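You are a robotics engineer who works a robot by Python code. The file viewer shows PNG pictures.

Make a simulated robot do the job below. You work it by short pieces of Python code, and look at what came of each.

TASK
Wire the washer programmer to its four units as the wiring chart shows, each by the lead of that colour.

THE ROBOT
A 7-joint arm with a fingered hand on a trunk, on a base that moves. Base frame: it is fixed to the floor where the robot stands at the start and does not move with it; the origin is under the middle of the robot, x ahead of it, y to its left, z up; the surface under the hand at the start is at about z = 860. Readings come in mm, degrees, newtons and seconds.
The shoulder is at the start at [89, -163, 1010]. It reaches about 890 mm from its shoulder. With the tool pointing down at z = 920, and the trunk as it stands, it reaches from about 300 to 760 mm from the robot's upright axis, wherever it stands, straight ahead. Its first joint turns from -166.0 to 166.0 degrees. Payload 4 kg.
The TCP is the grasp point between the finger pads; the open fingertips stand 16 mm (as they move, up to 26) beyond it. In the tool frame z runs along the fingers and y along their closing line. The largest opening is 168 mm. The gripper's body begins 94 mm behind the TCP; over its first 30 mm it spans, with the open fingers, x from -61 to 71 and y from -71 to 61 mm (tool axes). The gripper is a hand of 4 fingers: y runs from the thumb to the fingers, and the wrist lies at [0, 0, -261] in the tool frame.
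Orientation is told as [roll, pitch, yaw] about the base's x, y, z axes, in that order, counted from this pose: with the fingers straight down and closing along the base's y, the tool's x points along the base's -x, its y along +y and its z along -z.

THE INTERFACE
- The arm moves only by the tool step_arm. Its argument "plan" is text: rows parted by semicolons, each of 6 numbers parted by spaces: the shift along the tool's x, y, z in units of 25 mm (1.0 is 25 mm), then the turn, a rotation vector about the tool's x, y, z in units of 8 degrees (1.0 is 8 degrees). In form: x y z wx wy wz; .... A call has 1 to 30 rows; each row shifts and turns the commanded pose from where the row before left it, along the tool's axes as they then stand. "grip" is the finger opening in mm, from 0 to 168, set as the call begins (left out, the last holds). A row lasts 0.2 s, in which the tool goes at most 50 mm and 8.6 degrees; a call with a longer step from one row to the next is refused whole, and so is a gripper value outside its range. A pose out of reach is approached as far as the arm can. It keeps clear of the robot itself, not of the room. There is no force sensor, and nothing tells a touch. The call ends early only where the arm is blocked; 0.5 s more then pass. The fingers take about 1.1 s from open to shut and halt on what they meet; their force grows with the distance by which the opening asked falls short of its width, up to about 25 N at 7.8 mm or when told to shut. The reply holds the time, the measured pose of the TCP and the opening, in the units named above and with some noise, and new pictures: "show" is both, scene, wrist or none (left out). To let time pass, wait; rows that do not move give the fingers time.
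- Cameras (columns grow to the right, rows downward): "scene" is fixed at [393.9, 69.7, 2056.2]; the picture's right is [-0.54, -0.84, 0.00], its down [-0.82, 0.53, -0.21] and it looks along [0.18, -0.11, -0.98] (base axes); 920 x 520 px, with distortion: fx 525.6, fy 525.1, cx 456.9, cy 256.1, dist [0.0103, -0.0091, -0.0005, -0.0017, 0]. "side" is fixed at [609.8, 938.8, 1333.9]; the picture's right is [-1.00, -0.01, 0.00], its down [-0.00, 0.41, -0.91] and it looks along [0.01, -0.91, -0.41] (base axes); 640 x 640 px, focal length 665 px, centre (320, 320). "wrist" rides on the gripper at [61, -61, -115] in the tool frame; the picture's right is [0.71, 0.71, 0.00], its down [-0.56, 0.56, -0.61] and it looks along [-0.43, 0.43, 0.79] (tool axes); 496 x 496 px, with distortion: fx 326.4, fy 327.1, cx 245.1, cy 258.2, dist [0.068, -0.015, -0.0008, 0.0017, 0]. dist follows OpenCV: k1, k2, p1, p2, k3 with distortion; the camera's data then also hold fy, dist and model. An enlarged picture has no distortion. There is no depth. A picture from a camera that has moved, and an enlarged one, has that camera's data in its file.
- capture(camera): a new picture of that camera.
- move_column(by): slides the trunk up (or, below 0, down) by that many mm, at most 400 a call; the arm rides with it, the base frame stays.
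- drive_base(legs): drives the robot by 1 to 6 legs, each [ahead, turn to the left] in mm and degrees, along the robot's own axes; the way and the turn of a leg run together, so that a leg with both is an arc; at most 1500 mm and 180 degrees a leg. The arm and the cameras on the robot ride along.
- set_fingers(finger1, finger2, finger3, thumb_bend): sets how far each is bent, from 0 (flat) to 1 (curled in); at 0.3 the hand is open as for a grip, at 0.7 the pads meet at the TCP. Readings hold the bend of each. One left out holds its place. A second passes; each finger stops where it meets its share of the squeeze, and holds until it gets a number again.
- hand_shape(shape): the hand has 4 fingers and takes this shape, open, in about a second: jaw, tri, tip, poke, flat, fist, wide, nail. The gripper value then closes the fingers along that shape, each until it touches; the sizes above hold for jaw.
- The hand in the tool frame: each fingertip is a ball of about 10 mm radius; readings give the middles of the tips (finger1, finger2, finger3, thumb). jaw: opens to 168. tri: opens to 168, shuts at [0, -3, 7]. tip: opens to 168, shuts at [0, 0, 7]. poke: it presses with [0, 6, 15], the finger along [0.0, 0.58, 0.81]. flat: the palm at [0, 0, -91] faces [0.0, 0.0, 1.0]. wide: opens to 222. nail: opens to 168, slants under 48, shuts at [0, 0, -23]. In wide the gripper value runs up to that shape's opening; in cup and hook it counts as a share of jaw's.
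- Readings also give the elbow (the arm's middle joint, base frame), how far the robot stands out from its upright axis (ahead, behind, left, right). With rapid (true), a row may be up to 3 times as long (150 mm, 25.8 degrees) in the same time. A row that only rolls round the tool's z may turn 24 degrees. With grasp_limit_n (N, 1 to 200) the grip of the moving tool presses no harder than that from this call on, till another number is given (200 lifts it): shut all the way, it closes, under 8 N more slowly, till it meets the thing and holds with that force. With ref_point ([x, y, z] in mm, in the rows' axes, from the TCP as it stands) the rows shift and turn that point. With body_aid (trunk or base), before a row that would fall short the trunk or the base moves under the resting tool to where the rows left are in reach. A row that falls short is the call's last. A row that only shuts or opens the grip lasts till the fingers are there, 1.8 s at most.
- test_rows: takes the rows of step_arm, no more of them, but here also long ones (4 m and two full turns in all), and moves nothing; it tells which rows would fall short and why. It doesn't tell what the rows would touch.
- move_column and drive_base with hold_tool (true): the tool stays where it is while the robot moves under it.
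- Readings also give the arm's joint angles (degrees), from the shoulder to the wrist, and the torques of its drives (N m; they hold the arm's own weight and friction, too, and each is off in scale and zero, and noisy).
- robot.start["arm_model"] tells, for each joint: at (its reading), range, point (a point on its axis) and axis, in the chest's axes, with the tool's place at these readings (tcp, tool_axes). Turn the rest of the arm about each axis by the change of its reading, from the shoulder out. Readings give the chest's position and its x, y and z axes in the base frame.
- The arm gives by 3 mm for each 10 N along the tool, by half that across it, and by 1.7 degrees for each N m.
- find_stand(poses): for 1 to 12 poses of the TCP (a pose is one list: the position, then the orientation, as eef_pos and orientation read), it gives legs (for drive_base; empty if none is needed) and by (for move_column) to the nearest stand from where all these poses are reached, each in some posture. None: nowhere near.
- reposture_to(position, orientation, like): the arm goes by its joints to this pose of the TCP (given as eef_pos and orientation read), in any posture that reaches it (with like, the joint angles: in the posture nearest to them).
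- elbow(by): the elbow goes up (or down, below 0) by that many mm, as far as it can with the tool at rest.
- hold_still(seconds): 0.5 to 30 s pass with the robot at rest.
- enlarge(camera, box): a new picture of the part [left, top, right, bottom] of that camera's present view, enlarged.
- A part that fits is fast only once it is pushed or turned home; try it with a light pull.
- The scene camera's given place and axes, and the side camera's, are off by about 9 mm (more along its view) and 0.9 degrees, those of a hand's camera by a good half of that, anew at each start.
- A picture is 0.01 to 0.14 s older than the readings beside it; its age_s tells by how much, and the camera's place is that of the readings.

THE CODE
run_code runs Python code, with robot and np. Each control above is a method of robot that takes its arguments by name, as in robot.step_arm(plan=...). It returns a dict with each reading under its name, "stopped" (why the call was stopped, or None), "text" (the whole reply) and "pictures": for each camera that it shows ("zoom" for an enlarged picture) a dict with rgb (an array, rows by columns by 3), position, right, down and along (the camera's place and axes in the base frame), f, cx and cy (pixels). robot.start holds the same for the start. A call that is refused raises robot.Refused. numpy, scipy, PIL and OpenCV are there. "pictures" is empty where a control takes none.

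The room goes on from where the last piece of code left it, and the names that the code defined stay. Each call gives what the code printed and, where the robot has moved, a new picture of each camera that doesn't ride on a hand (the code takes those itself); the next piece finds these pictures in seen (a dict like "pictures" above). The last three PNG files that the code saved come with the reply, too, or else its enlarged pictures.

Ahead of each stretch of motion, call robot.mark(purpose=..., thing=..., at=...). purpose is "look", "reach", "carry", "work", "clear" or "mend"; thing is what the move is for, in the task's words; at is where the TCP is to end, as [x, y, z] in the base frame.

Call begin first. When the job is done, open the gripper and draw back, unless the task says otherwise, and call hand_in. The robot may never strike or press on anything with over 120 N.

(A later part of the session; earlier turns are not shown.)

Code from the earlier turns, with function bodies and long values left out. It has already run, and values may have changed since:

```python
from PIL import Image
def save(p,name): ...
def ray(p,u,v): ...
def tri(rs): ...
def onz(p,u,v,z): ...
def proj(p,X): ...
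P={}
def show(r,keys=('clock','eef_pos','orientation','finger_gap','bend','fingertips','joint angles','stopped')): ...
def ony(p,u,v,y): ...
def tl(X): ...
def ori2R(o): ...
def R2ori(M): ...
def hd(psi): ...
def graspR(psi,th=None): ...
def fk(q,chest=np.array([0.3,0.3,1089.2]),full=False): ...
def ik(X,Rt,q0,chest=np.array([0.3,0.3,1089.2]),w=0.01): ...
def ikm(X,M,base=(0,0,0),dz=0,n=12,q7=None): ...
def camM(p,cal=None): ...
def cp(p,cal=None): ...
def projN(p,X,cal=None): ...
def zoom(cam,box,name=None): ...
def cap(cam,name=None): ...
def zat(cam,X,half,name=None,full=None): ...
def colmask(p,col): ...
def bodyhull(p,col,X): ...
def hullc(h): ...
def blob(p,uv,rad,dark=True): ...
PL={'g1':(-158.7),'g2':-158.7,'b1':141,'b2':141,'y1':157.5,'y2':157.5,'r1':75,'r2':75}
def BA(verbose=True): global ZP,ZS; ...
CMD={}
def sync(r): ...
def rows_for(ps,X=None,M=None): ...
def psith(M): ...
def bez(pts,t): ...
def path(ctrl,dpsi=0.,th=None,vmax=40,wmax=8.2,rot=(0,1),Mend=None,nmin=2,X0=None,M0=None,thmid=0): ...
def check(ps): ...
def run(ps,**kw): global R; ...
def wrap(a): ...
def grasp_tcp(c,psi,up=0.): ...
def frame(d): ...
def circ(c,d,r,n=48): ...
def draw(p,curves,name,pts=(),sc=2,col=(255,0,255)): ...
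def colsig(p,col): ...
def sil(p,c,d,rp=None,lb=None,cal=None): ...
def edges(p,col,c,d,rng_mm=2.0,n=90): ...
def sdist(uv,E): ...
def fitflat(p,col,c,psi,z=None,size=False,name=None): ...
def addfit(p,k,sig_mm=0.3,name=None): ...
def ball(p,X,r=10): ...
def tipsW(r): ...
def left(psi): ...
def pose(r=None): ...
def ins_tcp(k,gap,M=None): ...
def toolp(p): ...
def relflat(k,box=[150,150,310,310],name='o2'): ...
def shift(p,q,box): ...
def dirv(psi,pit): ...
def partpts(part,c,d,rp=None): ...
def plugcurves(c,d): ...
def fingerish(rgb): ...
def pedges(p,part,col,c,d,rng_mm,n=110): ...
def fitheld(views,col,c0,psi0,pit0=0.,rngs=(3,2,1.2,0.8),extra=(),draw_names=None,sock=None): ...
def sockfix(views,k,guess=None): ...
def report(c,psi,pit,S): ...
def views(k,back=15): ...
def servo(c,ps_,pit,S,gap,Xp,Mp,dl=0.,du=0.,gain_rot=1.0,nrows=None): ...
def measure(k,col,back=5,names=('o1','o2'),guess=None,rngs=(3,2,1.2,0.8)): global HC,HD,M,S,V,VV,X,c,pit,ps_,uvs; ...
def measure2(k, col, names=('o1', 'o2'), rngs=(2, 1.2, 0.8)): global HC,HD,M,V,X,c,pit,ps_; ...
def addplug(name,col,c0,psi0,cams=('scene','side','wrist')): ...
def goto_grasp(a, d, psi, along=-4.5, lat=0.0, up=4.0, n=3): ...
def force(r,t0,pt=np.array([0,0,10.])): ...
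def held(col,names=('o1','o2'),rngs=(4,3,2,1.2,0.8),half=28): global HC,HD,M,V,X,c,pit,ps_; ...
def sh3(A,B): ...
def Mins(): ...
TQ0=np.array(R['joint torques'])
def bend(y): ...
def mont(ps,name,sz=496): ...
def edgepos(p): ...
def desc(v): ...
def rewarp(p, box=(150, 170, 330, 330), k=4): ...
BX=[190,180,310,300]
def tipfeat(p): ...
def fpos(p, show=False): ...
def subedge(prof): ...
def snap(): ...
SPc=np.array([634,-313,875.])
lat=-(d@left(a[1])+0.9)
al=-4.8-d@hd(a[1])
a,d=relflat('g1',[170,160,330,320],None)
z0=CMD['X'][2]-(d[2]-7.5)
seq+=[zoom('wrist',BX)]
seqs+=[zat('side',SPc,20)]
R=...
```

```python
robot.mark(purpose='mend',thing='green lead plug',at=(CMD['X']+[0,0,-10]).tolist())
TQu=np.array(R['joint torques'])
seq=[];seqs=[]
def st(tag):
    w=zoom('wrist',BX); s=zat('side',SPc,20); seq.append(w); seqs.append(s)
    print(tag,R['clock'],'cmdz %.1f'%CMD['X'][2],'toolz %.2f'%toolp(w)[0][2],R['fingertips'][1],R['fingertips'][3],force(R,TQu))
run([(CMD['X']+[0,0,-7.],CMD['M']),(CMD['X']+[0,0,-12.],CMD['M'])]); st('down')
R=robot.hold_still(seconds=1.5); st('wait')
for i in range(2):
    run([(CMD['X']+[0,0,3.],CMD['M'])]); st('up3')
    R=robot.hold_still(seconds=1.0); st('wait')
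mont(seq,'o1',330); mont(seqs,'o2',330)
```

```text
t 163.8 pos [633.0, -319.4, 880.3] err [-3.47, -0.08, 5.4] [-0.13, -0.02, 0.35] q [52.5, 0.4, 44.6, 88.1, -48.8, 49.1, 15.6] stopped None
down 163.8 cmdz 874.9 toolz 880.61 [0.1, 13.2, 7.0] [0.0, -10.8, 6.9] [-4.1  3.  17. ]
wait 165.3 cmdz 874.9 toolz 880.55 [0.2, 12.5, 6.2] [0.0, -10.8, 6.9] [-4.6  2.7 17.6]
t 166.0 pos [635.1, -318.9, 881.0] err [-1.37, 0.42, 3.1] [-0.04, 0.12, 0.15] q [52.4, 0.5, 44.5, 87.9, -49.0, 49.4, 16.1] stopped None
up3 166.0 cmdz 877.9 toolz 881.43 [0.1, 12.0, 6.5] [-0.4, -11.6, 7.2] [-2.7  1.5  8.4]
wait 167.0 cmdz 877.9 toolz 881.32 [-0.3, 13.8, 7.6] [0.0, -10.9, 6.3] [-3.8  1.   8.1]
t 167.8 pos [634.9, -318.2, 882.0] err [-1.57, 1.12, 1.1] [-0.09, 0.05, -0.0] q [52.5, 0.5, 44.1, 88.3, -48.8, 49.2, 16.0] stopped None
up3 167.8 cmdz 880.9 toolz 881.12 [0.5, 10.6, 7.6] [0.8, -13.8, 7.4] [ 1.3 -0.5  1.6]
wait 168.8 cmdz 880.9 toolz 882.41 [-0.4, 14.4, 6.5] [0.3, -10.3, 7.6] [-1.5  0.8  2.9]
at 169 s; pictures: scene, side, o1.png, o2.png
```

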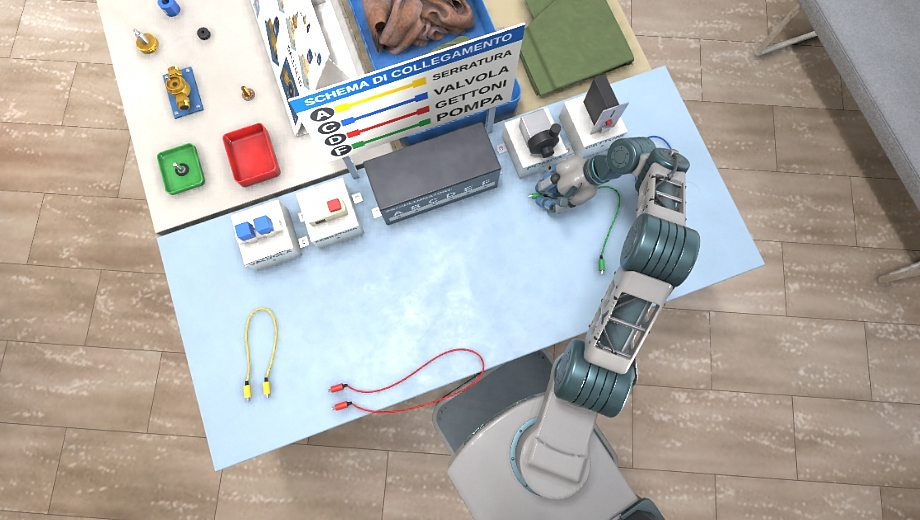

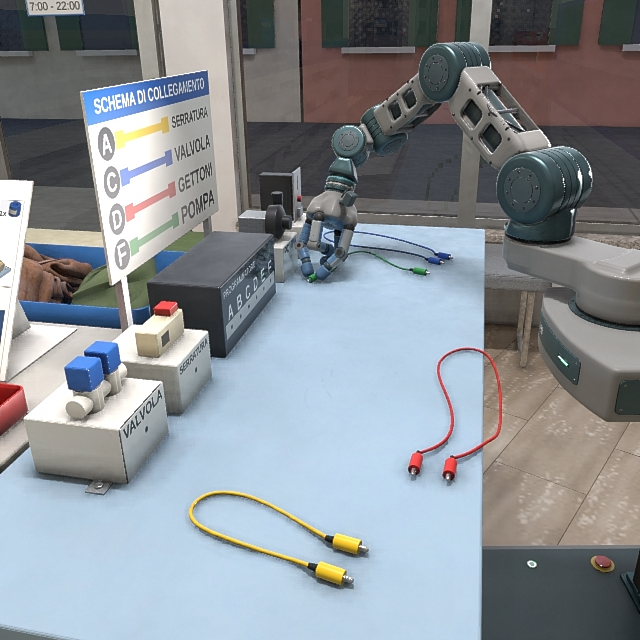

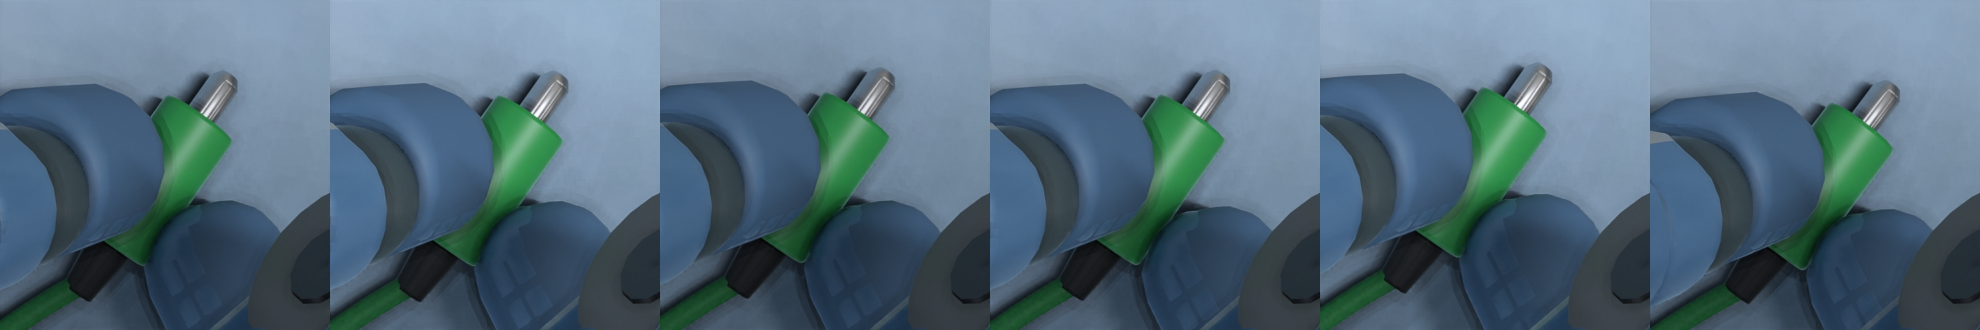

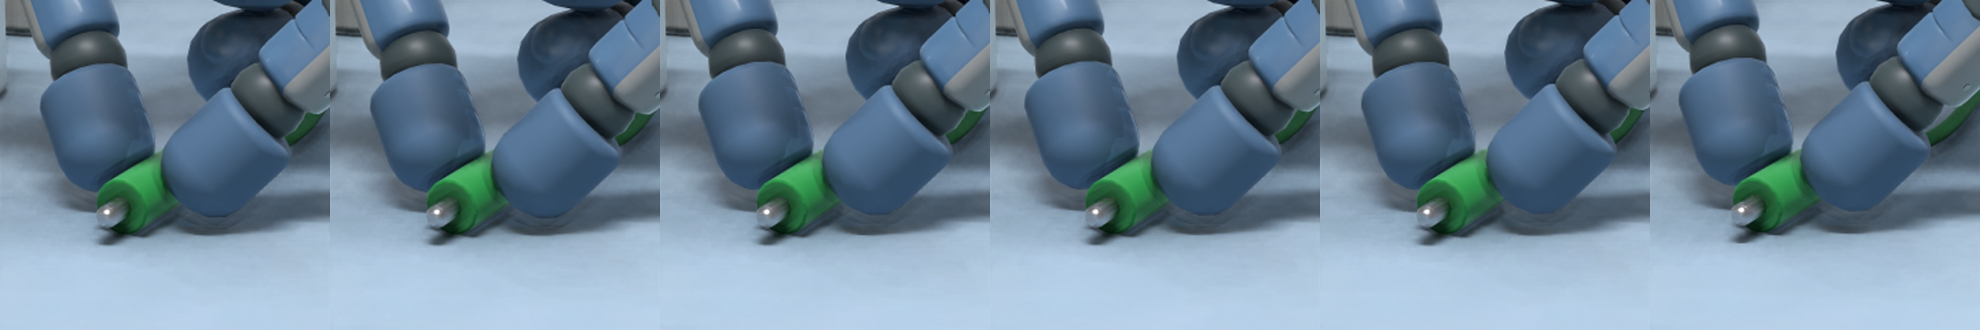

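```python
seq=[];seqs=[]
run([(CMD['X']+[0,0,-3.],CMD['M']),(CMD['X']+[0,0,-5.5],CMD['M'])],grasp_limit_n=7); st('down')
for i in range(2):
    R=robot.hold_still(seconds=1.0); st('wait')
mont(seq,'o1',600); mont(seqs,'o2',600)
```

```text
t 169.8 pos [635.9, -318.7, 878.6] err [-0.57, 0.62, 3.2] [-0.35, -0.19, -0.01] q [52.5, 0.5, 44.5, 88.2, -48.5, 48.8, 15.4] stopped None
down 169.8 cmdz 875.4 toolz 879.33 [-0.4, 13.9, 7.1] [0.4, -12.9, 7.0] [ 1.   1.1 10.3]
wait 170.8 cmdz 875.4 toolz 879.24 [-0.4, 13.9, 7.1] [0.0, -11.5, 7.2] [1.4 1.3 9.7]
wait 171.8 cmdz 875.4 toolz 879.26 [-0.7, 14.7, 8.5] [0.0, -11.5, 7.2] [-0.1  1.5 10. ]
at 172 s; pictures: scene, side, o1.png, o2.png
```

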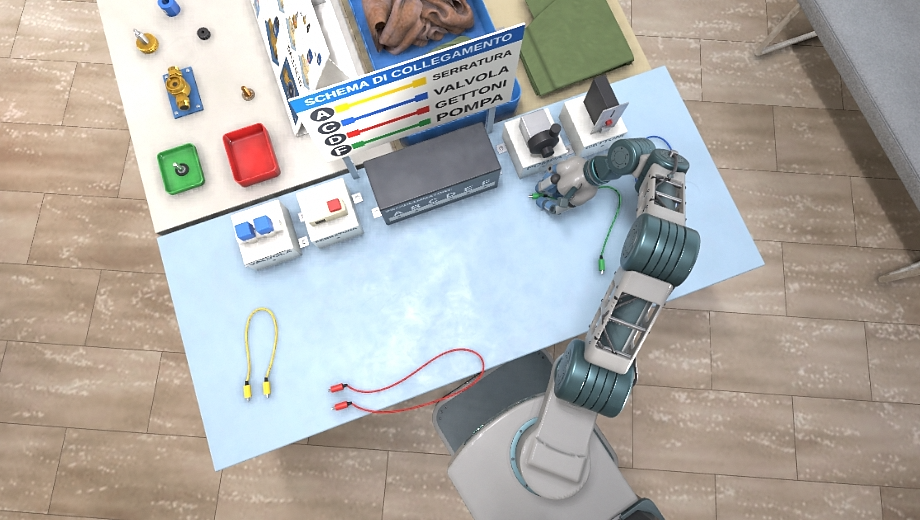

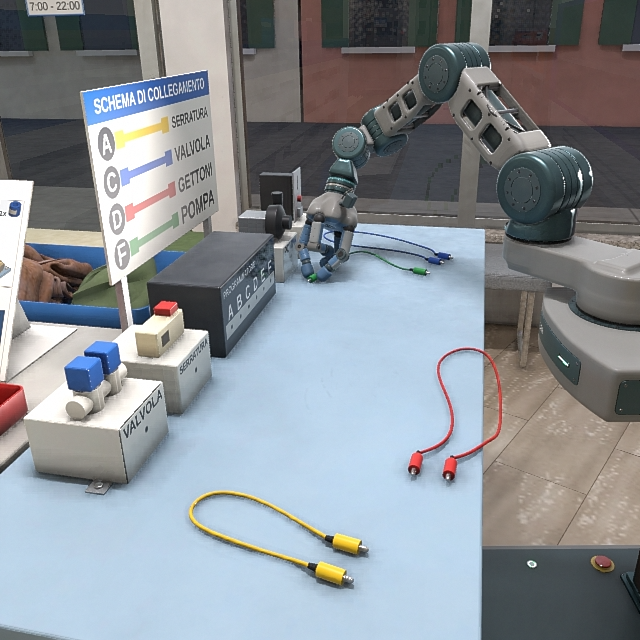

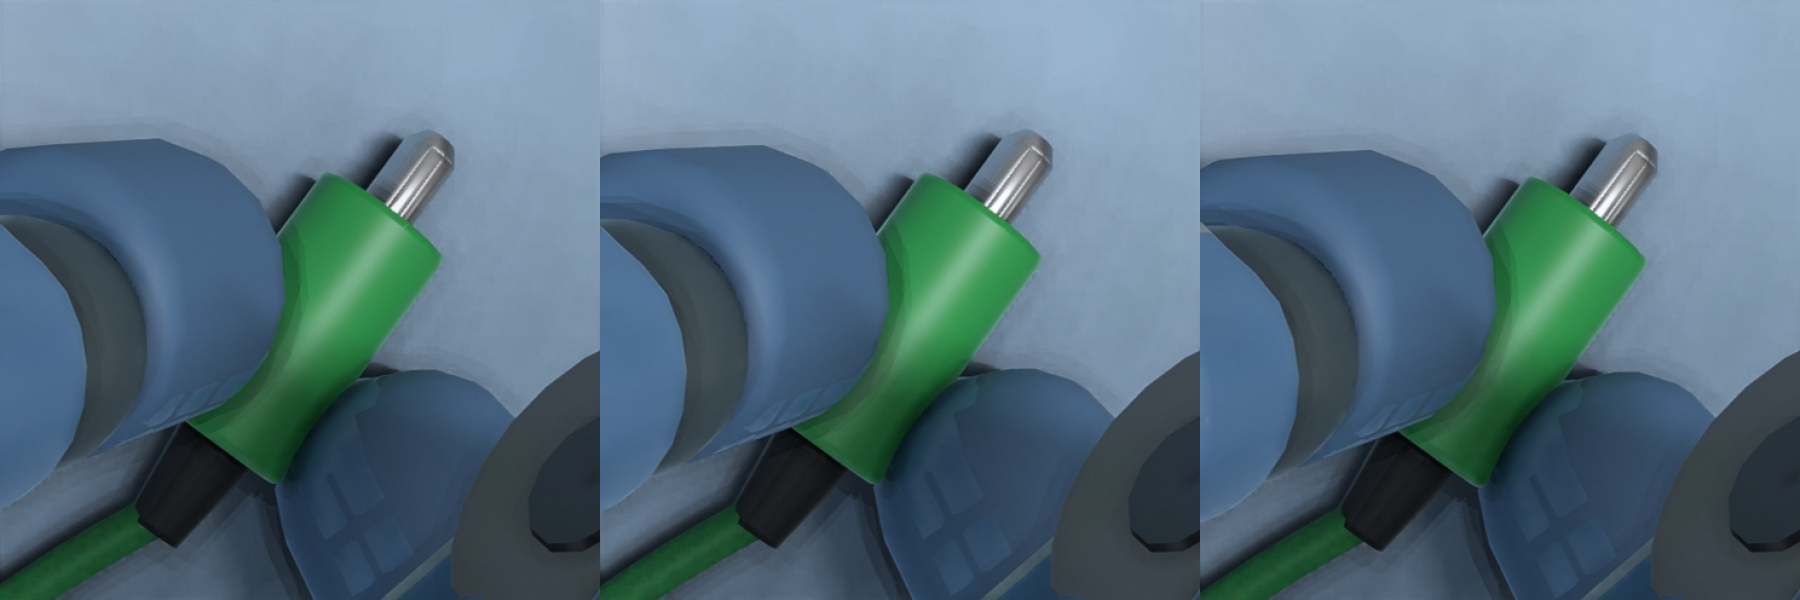

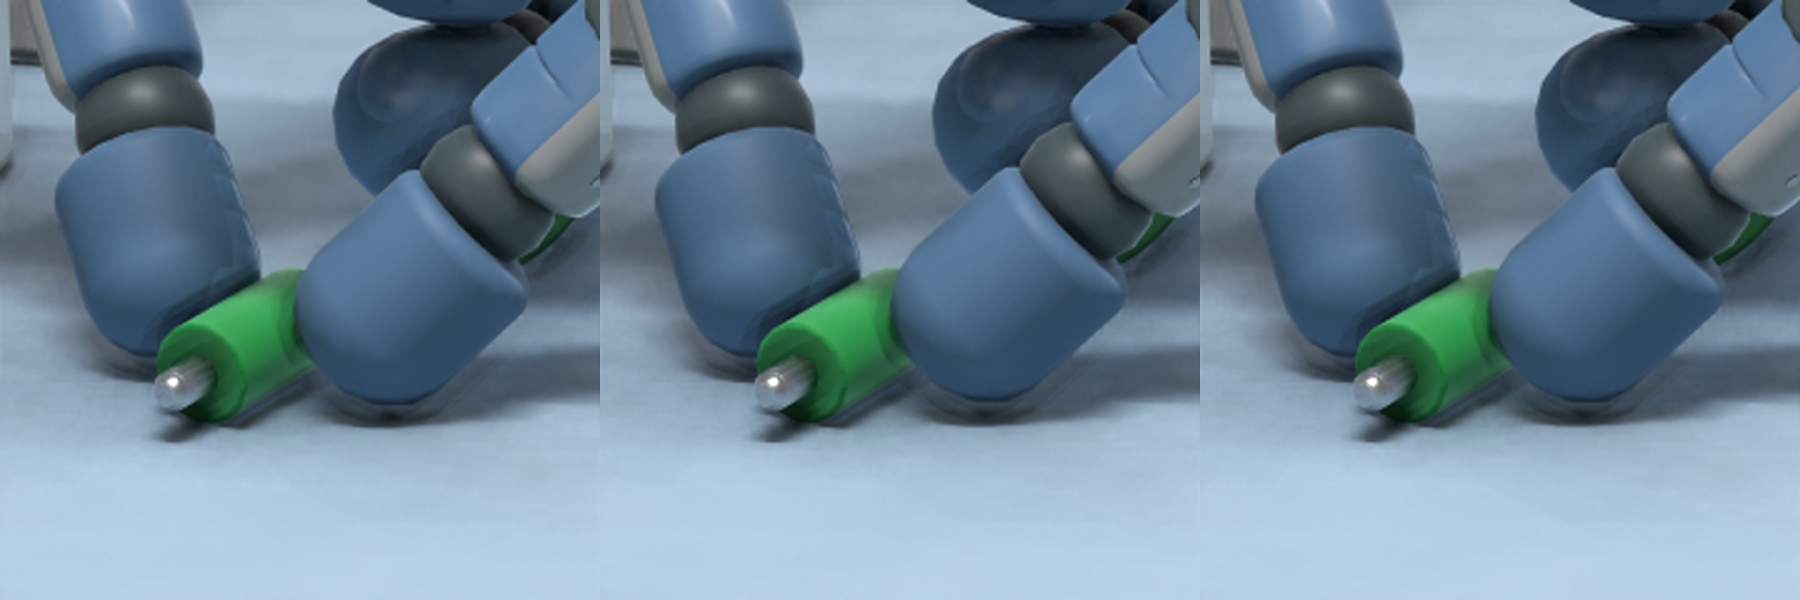

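```python
seq=seq[-1:]; seqs=seqs[-1:]
robot.mark(purpose='carry',thing='green lead plug',at=(CMD['X']+[0,0,11]).tolist())
run([(CMD['X']+[0,0,11.],CMD['M'])]); st('lift')
R=robot.hold_still(seconds=0.5); st('wait')
mont(seq,'o1',600); mont(seqs,'o2',600)
```

```text
t 172.6 pos [633.9, -316.4, 886.7] err [-2.57, 2.92, 0.3] [-0.09, 0.05, -0.1] q [52.3, 0.6, 43.3, 88.5, -49.2, 49.7, 16.6] stopped None
lift 172.6 cmdz 886.4 toolz 886.52 [-0.7, 14.7, 8.5] [0.4, -9.4, 6.4] [ 0.6 -0.2 -0.8]
wait 173.1 cmdz 886.4 toolz 886.63 [-0.7, 14.7, 8.5] [0.6, -10.9, 6.3] [ 0.1 -0.  -0.2]
at 173 s; pictures: scene, side, o1.png, o2.png
```

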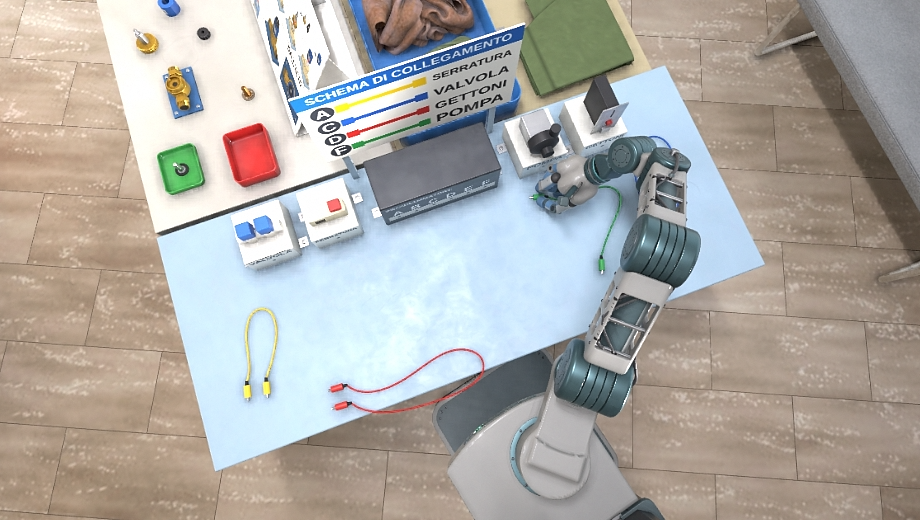

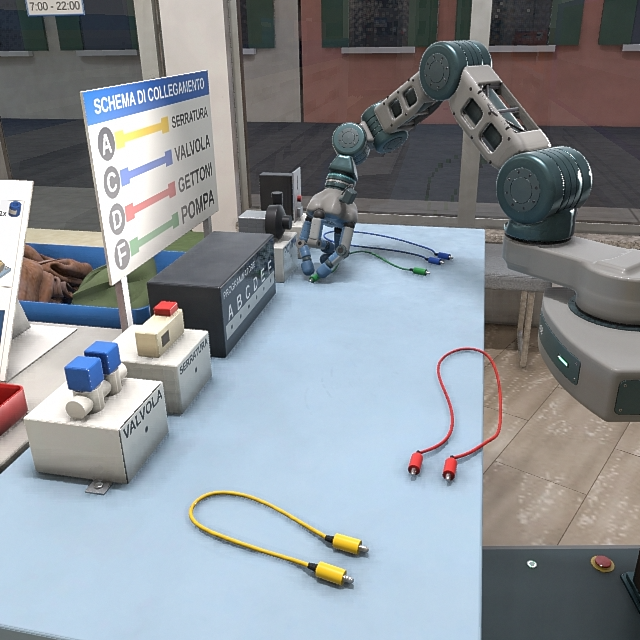

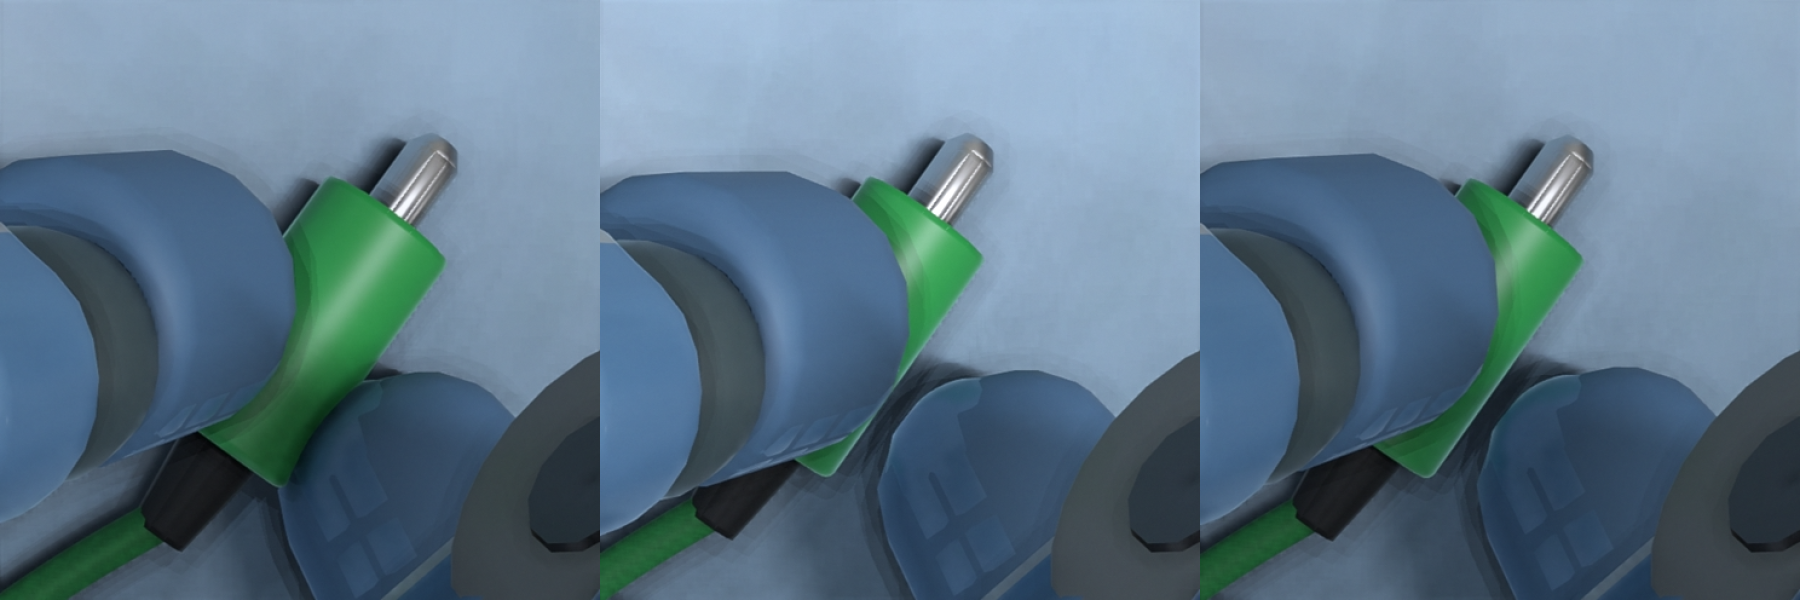

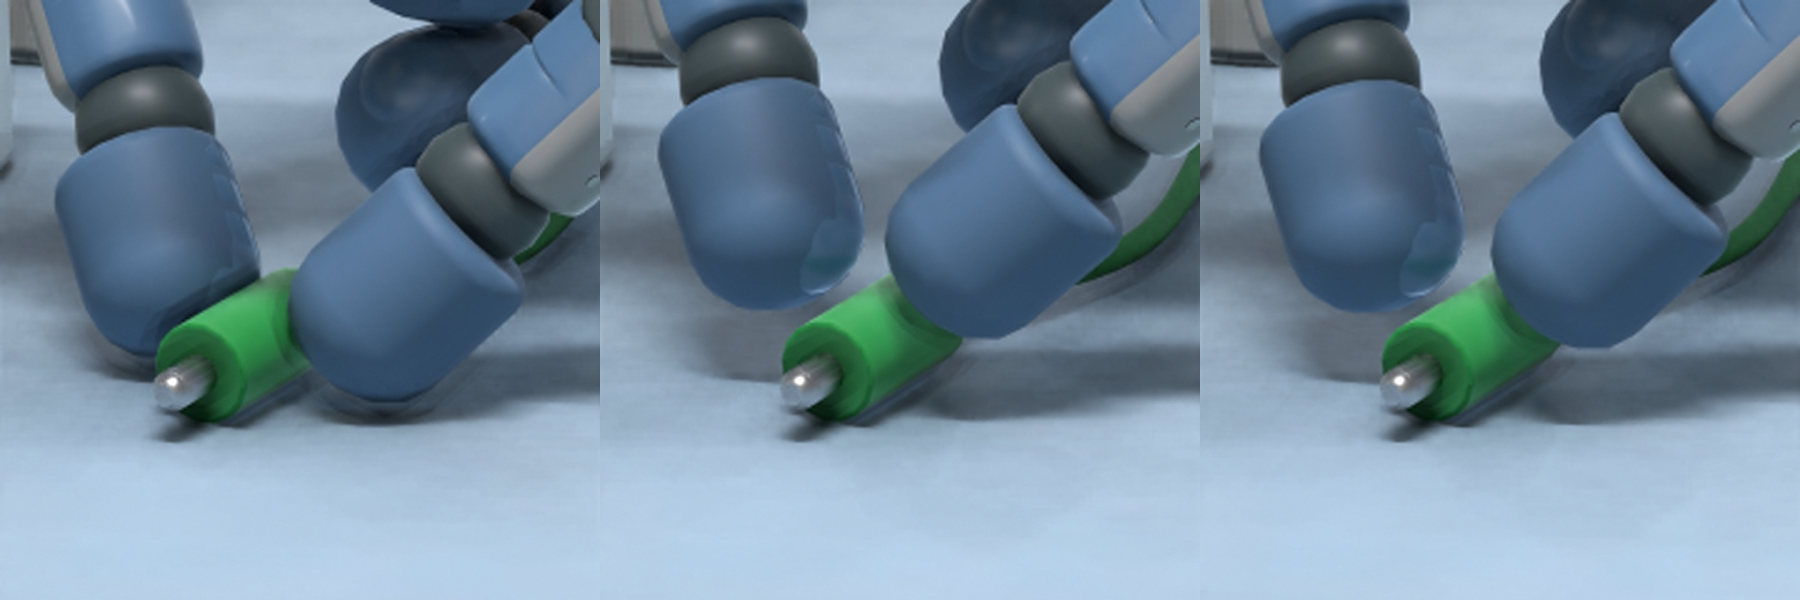

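```python
robot.mark(purpose='mend',thing='green lead plug',at=(CMD['X']+[0,0,2]).tolist())
run([(CMD['X']+[0,0,5.],CMD['M'])],grasp_limit_n=200)
R=robot.set_fingers(finger2=0.68,thumb_bend=0.58); print(R['fingertips'])
P['g1']=np.array([639.,-312,ZP]); PL['g1']=59; PR=[]
a,d=snap(); TQu=np.array(R['joint torques'])
L=left(a[1]); dl=(-d@L)-0.6-5.0
run([(CMD['X']+L*dl,CMD['M']),(CMD['X']+L*dl+[0,0,-(d[2]-12.6)-1.0],CMD['M'])]); a,d=snap(); print(force(R,TQu))
for i in range(2):
    R=robot.hold_still(seconds=1.0); a,d=snap(); print(force(R,TQu))
mont([p[0] for p in PR],'o1',480); mont([p[1] for p in PR],'o2',480)
```

```text
t 173.5 pos [636.1, -318.3, 892.4] err [-0.37, 1.02, 1.0] [-0.09, 0.05, -0.0] q [52.2, 0.8, 43.0, 87.9, -50.1, 50.3, 17.6] stopped None
[[-22.9, -0.3, -52.0], [0.1, 12.6, 6.0], [-20.4, 0.8, -25.2], [0.1, -35.8, 6.2]]
tcp [ 636.9  -319.33  892.38] plug [ 639.23 -312.16] 60.3 f2 rel: along -4.11 right 15.63 up 17.15 [0.1, 12.6, 6.0] [ 0.8 -0.  -0.7]
t 175.4 pos [626.8, -314.6, 885.1] err [-0.96, -0.26, -0.75] [-0.13, -0.02, -0.05] q [52.8, 0.5, 41.7, 91.7, -48.0, 48.7, 14.6] stopped None
tcp [ 626.96 -316.59  886.73] plug [ 636.58 -312.38] 59.8 f2 rel: along -5.11 right 7.89 up 11.54 [0.0, 13.6, 5.8] [ 1.8 -0.   1.8]
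[1.1 0.  2.6]
tcp [ 626.93 -316.49  886.72] plug [ 633.62 -310.75] 60.7 f2 rel: along -5.11 right 11.12 up 11.53 [-0.2, 14.6, 5.9] [1.1 0.1 0.9]
[0.3 0.1 1.7]
tcp [ 626.76 -316.19  886.13] plug [ 633.57 -310.66] 61.3 f2 rel: along -5.10 right 10.85 up 10.91 [-0.1, 14.3, 7.0] [ 0.8 -0.2 -0.4]
[ 0.  -0.2  0.4]
at 179 s; pictures: scene, side, o1.png, o2.png
```

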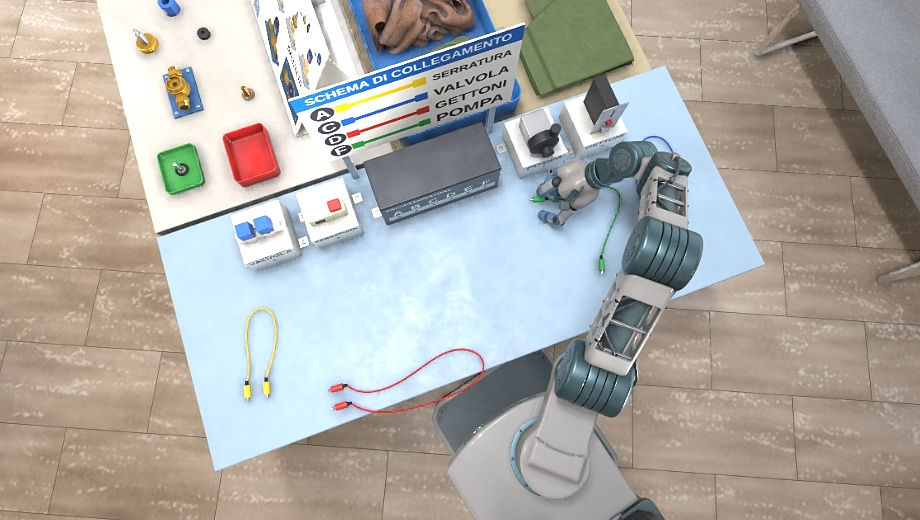

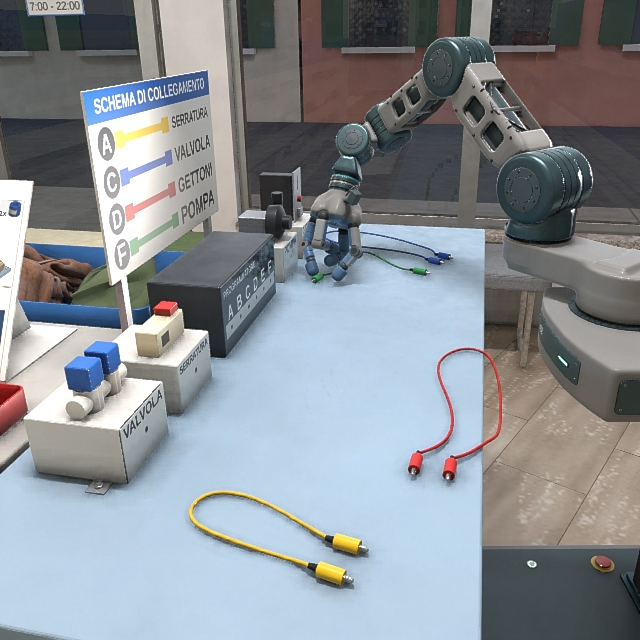

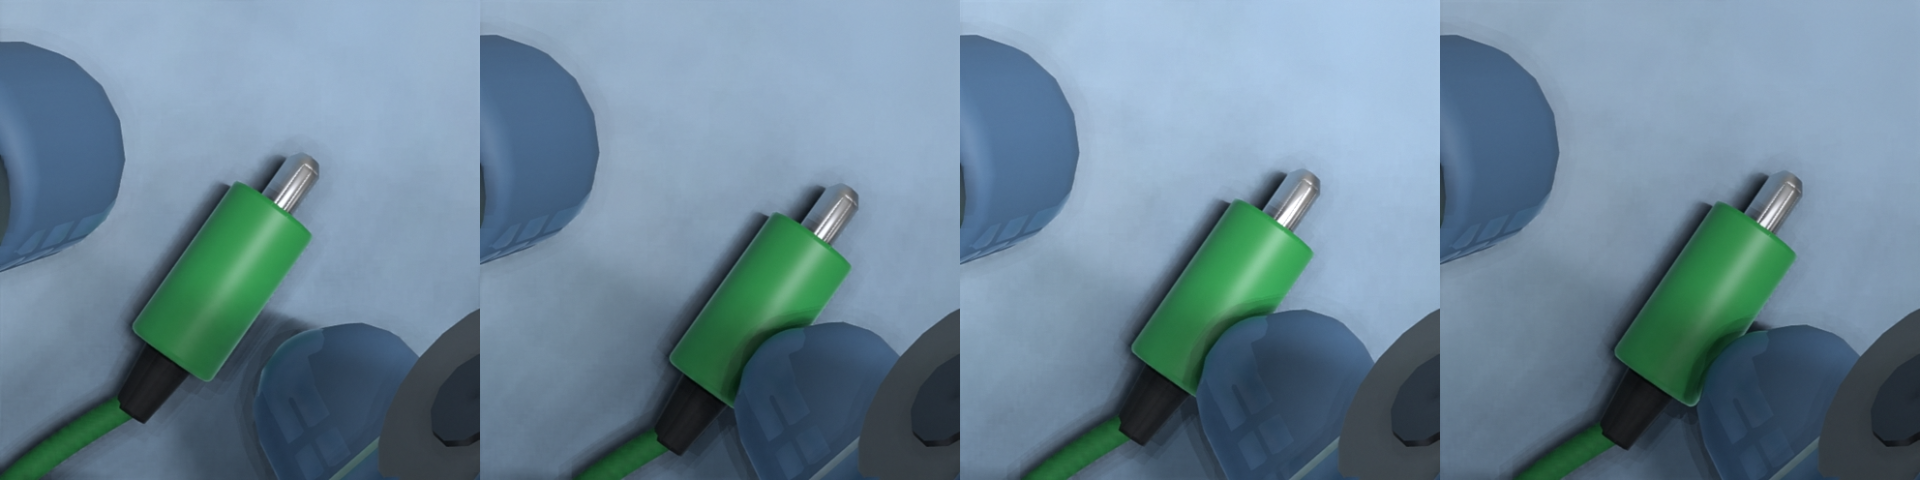

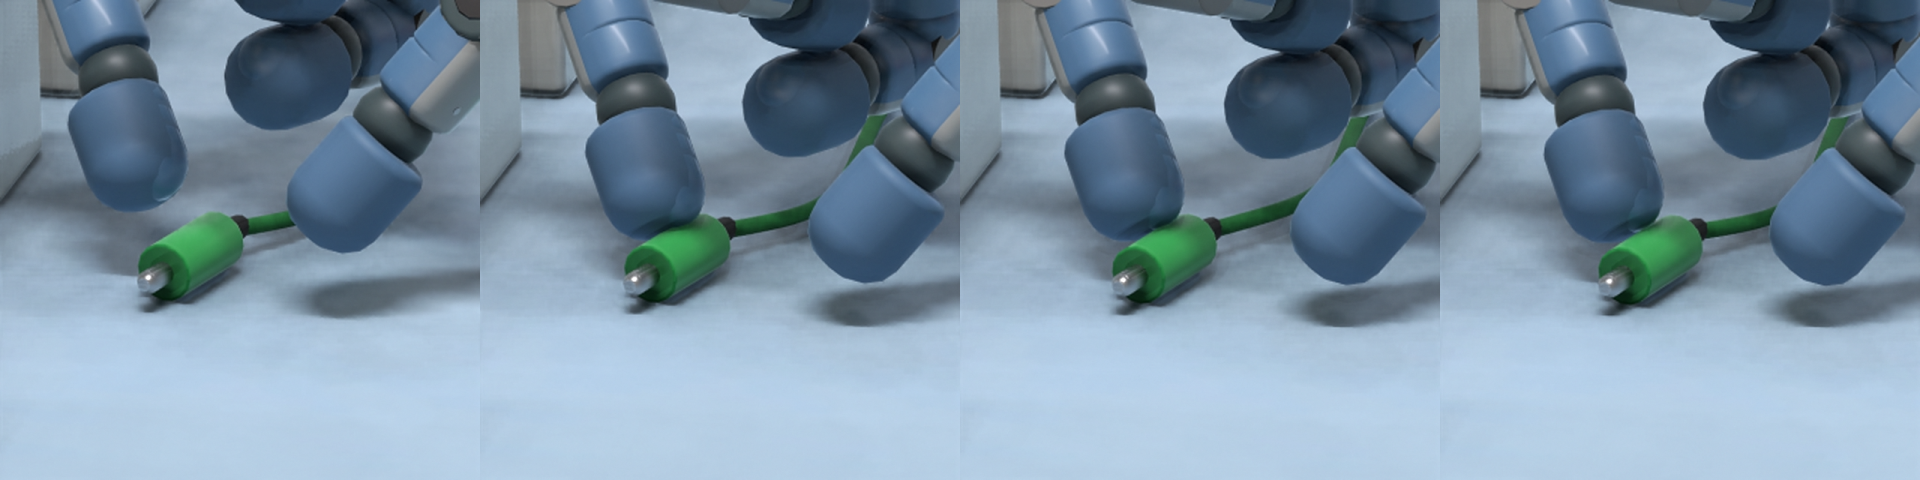

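```python
import os, glob
fs=sorted(glob.glob('/workdir/runs/start0/*'),key=os.path.getmtime)
print(len(fs))
print(' '.join(os.path.basename(f) for f in fs))
r=robot.capture(camera='wrist'); print(r['text'])
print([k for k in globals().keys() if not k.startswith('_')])
```

```text
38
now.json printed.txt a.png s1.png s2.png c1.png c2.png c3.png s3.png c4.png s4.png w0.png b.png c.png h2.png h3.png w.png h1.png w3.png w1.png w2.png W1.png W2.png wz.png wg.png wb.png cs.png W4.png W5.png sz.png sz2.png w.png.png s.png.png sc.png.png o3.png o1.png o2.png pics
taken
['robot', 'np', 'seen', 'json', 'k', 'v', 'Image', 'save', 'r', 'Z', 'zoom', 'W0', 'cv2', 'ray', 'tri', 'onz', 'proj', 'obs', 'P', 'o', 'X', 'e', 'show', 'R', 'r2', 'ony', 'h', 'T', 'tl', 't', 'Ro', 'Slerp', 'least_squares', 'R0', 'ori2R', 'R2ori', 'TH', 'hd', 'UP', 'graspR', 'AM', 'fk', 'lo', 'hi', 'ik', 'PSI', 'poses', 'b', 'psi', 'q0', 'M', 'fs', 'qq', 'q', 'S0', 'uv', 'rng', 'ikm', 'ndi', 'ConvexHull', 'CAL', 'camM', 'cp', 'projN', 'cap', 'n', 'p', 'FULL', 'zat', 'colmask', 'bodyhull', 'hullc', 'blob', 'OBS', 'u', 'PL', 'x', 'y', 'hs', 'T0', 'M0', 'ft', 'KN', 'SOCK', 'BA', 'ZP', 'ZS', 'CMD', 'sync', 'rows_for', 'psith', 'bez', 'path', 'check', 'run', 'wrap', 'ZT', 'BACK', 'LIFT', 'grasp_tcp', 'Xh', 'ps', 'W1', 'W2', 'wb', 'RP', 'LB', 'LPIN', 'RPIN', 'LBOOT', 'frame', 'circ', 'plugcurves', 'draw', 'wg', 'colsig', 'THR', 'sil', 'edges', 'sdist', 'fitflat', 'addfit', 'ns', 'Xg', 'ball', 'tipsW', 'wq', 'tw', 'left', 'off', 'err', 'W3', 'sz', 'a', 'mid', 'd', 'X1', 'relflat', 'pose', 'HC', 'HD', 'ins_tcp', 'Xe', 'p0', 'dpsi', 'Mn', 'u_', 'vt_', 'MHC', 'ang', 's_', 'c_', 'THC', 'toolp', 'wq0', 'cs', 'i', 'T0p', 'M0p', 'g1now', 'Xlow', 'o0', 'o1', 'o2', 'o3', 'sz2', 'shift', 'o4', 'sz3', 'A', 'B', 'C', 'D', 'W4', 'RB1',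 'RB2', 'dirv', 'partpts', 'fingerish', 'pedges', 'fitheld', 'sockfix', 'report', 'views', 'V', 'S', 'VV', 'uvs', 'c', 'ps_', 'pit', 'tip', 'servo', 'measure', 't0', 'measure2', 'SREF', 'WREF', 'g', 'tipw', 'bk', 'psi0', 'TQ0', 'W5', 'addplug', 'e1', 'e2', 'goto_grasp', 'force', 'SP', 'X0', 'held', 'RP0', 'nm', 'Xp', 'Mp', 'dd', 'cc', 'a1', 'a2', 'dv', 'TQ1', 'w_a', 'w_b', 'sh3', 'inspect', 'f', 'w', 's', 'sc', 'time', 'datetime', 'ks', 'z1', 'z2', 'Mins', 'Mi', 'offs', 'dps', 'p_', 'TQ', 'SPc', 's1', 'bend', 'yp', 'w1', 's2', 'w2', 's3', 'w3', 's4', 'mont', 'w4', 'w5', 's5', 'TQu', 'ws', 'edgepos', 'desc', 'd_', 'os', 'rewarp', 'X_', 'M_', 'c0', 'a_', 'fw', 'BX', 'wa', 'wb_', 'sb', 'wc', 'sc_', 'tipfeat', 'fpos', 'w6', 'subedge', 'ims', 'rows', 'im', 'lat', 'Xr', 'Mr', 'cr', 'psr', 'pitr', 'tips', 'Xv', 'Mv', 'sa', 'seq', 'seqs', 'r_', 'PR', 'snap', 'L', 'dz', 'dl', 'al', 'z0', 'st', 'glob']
at 179 s; pictures: none, as the robot has not moved
```

```python
fs=sorted(glob.glob('/workdir/runs/start0/pics/*'),key=os.path.getmtime)
print(len(fs)); print(' '.join(os.path.basename(f) for f in fs[:400]))
print(open('/workdir/runs/start0/now.json').read()[:3000])
print(R['text'])
import inspect as _i
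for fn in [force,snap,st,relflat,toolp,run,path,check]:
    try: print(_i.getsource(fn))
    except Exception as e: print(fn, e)
```

```text
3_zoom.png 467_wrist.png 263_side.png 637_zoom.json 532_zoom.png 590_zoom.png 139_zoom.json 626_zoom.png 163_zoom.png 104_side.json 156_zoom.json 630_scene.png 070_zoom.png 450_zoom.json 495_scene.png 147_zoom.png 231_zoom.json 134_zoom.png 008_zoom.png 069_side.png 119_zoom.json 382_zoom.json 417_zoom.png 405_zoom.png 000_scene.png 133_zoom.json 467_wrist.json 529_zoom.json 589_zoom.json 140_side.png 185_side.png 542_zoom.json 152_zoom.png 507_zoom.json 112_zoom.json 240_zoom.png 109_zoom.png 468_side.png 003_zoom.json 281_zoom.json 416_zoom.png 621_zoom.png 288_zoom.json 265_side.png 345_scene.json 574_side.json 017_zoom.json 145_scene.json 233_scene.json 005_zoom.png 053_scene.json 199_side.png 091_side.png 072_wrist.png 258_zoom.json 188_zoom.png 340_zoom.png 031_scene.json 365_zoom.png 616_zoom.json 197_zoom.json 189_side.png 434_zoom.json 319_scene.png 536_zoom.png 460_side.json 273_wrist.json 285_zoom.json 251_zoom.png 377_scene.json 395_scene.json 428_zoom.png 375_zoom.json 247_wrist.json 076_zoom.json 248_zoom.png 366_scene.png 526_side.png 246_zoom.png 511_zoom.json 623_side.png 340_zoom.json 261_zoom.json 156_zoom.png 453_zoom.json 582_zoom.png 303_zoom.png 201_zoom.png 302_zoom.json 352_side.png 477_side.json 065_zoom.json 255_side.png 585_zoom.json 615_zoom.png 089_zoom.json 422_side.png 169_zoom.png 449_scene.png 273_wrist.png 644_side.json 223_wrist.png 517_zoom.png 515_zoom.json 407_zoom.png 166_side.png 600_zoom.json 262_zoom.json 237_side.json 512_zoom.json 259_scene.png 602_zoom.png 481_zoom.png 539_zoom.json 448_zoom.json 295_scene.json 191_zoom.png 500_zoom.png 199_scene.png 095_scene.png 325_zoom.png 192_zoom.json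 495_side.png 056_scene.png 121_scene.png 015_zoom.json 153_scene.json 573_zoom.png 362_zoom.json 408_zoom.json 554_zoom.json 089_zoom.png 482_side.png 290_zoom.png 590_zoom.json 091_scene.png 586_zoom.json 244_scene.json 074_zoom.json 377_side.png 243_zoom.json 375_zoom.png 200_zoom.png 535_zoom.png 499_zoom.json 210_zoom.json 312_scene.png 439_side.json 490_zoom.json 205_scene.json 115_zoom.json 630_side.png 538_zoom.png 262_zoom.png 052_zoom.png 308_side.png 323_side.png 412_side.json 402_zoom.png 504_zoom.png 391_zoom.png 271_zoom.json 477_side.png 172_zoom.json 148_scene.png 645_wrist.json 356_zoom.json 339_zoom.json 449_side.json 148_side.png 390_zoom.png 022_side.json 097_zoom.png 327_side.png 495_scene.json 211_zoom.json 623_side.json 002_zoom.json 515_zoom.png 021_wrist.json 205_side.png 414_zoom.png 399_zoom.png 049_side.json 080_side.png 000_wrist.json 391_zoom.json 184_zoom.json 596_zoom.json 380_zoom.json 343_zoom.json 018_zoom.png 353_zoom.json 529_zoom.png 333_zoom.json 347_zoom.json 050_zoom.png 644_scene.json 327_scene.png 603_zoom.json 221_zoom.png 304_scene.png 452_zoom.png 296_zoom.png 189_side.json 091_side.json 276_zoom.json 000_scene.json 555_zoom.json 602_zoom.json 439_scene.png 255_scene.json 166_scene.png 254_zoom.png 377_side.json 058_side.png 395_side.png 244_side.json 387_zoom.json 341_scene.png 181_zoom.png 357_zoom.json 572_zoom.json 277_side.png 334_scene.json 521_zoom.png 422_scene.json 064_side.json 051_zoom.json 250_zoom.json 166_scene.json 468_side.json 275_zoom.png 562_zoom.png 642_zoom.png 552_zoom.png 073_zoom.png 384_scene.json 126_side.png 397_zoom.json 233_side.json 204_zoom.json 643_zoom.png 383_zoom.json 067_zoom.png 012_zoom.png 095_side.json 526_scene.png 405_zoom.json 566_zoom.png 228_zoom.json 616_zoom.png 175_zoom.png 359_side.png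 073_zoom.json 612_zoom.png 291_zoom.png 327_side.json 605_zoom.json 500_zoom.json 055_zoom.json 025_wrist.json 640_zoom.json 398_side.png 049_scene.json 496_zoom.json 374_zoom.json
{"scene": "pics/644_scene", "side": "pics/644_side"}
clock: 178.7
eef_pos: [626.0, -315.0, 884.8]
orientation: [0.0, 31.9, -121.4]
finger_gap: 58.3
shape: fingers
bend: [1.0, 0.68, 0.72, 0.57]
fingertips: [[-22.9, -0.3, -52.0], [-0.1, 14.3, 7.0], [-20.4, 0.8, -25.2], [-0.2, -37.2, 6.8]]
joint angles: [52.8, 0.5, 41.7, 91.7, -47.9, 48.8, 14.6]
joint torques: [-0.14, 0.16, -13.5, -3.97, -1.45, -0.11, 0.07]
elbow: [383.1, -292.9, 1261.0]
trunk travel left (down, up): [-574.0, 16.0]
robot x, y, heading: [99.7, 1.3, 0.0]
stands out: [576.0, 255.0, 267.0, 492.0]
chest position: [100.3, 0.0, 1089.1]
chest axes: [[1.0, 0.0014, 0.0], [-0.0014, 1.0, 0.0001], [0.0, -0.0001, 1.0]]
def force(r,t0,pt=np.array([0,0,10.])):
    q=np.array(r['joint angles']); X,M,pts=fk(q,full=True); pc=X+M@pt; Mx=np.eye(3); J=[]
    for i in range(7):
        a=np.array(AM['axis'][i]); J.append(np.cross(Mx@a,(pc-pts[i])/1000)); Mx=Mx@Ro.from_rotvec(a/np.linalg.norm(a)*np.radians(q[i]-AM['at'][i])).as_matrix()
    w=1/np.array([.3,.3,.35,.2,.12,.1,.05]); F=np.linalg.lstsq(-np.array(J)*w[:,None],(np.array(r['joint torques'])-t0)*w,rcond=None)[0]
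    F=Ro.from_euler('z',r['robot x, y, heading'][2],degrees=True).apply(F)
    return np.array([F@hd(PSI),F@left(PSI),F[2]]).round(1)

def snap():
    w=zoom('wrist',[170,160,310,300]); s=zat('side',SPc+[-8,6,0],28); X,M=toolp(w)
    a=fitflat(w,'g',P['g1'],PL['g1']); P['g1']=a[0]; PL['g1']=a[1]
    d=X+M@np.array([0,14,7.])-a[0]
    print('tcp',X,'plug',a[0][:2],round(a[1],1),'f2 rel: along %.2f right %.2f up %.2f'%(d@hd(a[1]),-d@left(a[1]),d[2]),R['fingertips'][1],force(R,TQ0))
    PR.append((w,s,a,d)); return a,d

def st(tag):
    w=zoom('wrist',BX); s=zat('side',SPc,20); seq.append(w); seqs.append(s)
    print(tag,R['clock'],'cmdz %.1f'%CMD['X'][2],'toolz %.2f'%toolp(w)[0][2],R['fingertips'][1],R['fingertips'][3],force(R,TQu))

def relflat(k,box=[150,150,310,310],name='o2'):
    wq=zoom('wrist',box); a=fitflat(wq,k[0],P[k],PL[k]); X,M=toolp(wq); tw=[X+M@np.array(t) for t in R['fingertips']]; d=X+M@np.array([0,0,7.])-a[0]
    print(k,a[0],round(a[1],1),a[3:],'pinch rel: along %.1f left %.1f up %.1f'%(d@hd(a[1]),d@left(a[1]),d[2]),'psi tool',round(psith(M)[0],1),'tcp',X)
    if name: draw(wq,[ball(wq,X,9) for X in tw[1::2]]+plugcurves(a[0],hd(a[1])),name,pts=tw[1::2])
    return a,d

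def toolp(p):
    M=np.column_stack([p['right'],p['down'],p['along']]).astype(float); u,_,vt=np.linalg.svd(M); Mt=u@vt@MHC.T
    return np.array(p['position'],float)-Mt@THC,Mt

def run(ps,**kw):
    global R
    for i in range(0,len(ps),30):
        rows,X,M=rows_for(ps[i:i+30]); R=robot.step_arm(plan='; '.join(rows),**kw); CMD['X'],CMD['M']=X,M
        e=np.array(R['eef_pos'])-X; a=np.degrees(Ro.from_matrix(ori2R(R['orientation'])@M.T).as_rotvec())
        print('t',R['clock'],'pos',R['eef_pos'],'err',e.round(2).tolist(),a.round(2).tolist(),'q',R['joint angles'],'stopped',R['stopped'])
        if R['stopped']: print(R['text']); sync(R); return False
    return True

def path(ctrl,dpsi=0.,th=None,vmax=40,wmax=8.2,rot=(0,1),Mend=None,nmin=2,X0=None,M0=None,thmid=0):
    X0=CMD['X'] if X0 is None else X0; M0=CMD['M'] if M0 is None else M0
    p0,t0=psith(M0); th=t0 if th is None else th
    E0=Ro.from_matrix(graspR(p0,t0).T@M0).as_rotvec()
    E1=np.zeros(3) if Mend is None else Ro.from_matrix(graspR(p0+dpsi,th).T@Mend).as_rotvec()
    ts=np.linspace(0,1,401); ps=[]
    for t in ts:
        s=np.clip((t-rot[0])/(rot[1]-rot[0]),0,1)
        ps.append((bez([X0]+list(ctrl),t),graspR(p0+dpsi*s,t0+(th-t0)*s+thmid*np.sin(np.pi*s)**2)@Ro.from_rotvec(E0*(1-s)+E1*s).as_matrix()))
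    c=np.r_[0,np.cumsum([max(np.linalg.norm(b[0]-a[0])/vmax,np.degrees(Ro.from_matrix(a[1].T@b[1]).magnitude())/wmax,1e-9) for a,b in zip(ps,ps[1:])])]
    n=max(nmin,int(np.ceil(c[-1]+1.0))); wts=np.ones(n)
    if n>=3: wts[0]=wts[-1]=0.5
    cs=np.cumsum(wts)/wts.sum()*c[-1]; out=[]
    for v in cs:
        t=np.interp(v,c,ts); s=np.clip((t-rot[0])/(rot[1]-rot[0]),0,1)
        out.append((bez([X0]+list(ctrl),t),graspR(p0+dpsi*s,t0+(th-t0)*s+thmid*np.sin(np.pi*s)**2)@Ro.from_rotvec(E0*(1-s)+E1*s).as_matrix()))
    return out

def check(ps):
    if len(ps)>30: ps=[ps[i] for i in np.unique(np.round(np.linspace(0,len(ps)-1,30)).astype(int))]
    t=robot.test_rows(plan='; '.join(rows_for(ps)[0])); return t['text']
at 179 s; pictures: none, as the robot has not moved
```

```python
from PIL import ImageDraw
zs=sorted(glob.glob('/workdir/runs/start0/pics/*_zoom.png'))
print(len(zs))
def sheet(fl,name,sz=160,nc=10):
    nr=(len(fl)+nc-1)//nc; im=Image.new('RGB',(nc*sz,nr*sz))
    for i,f in enumerate(fl):
        a=Image.open(f).convert('RGB'); a.thumbnail((sz,sz)); im.paste(a,((i%nc)*sz,(i//nc)*sz)); ImageDraw.Draw(im).text(((i%nc)*sz+2,(i//nc)*sz+2),os.path.basename(f)[:3],fill=(255,0,0))
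    im.save(name)
sheet(zs[20:100],'sh1.png')
print(open(zs[40].replace('.png','.json')).read())
```

```text
330
{"position": [461.9, -357.3, 1013.6], "right": [-0.8107, 0.4507, 0.3738], "down": [0.55, 0.8052, 0.2218], "along": [-0.201, 0.3854, -0.9006], "f": 1016.2, "cx": 294.6, "cy": 334.4, "age_s": 0.018}
at 179 s; pictures: sh1.png
```

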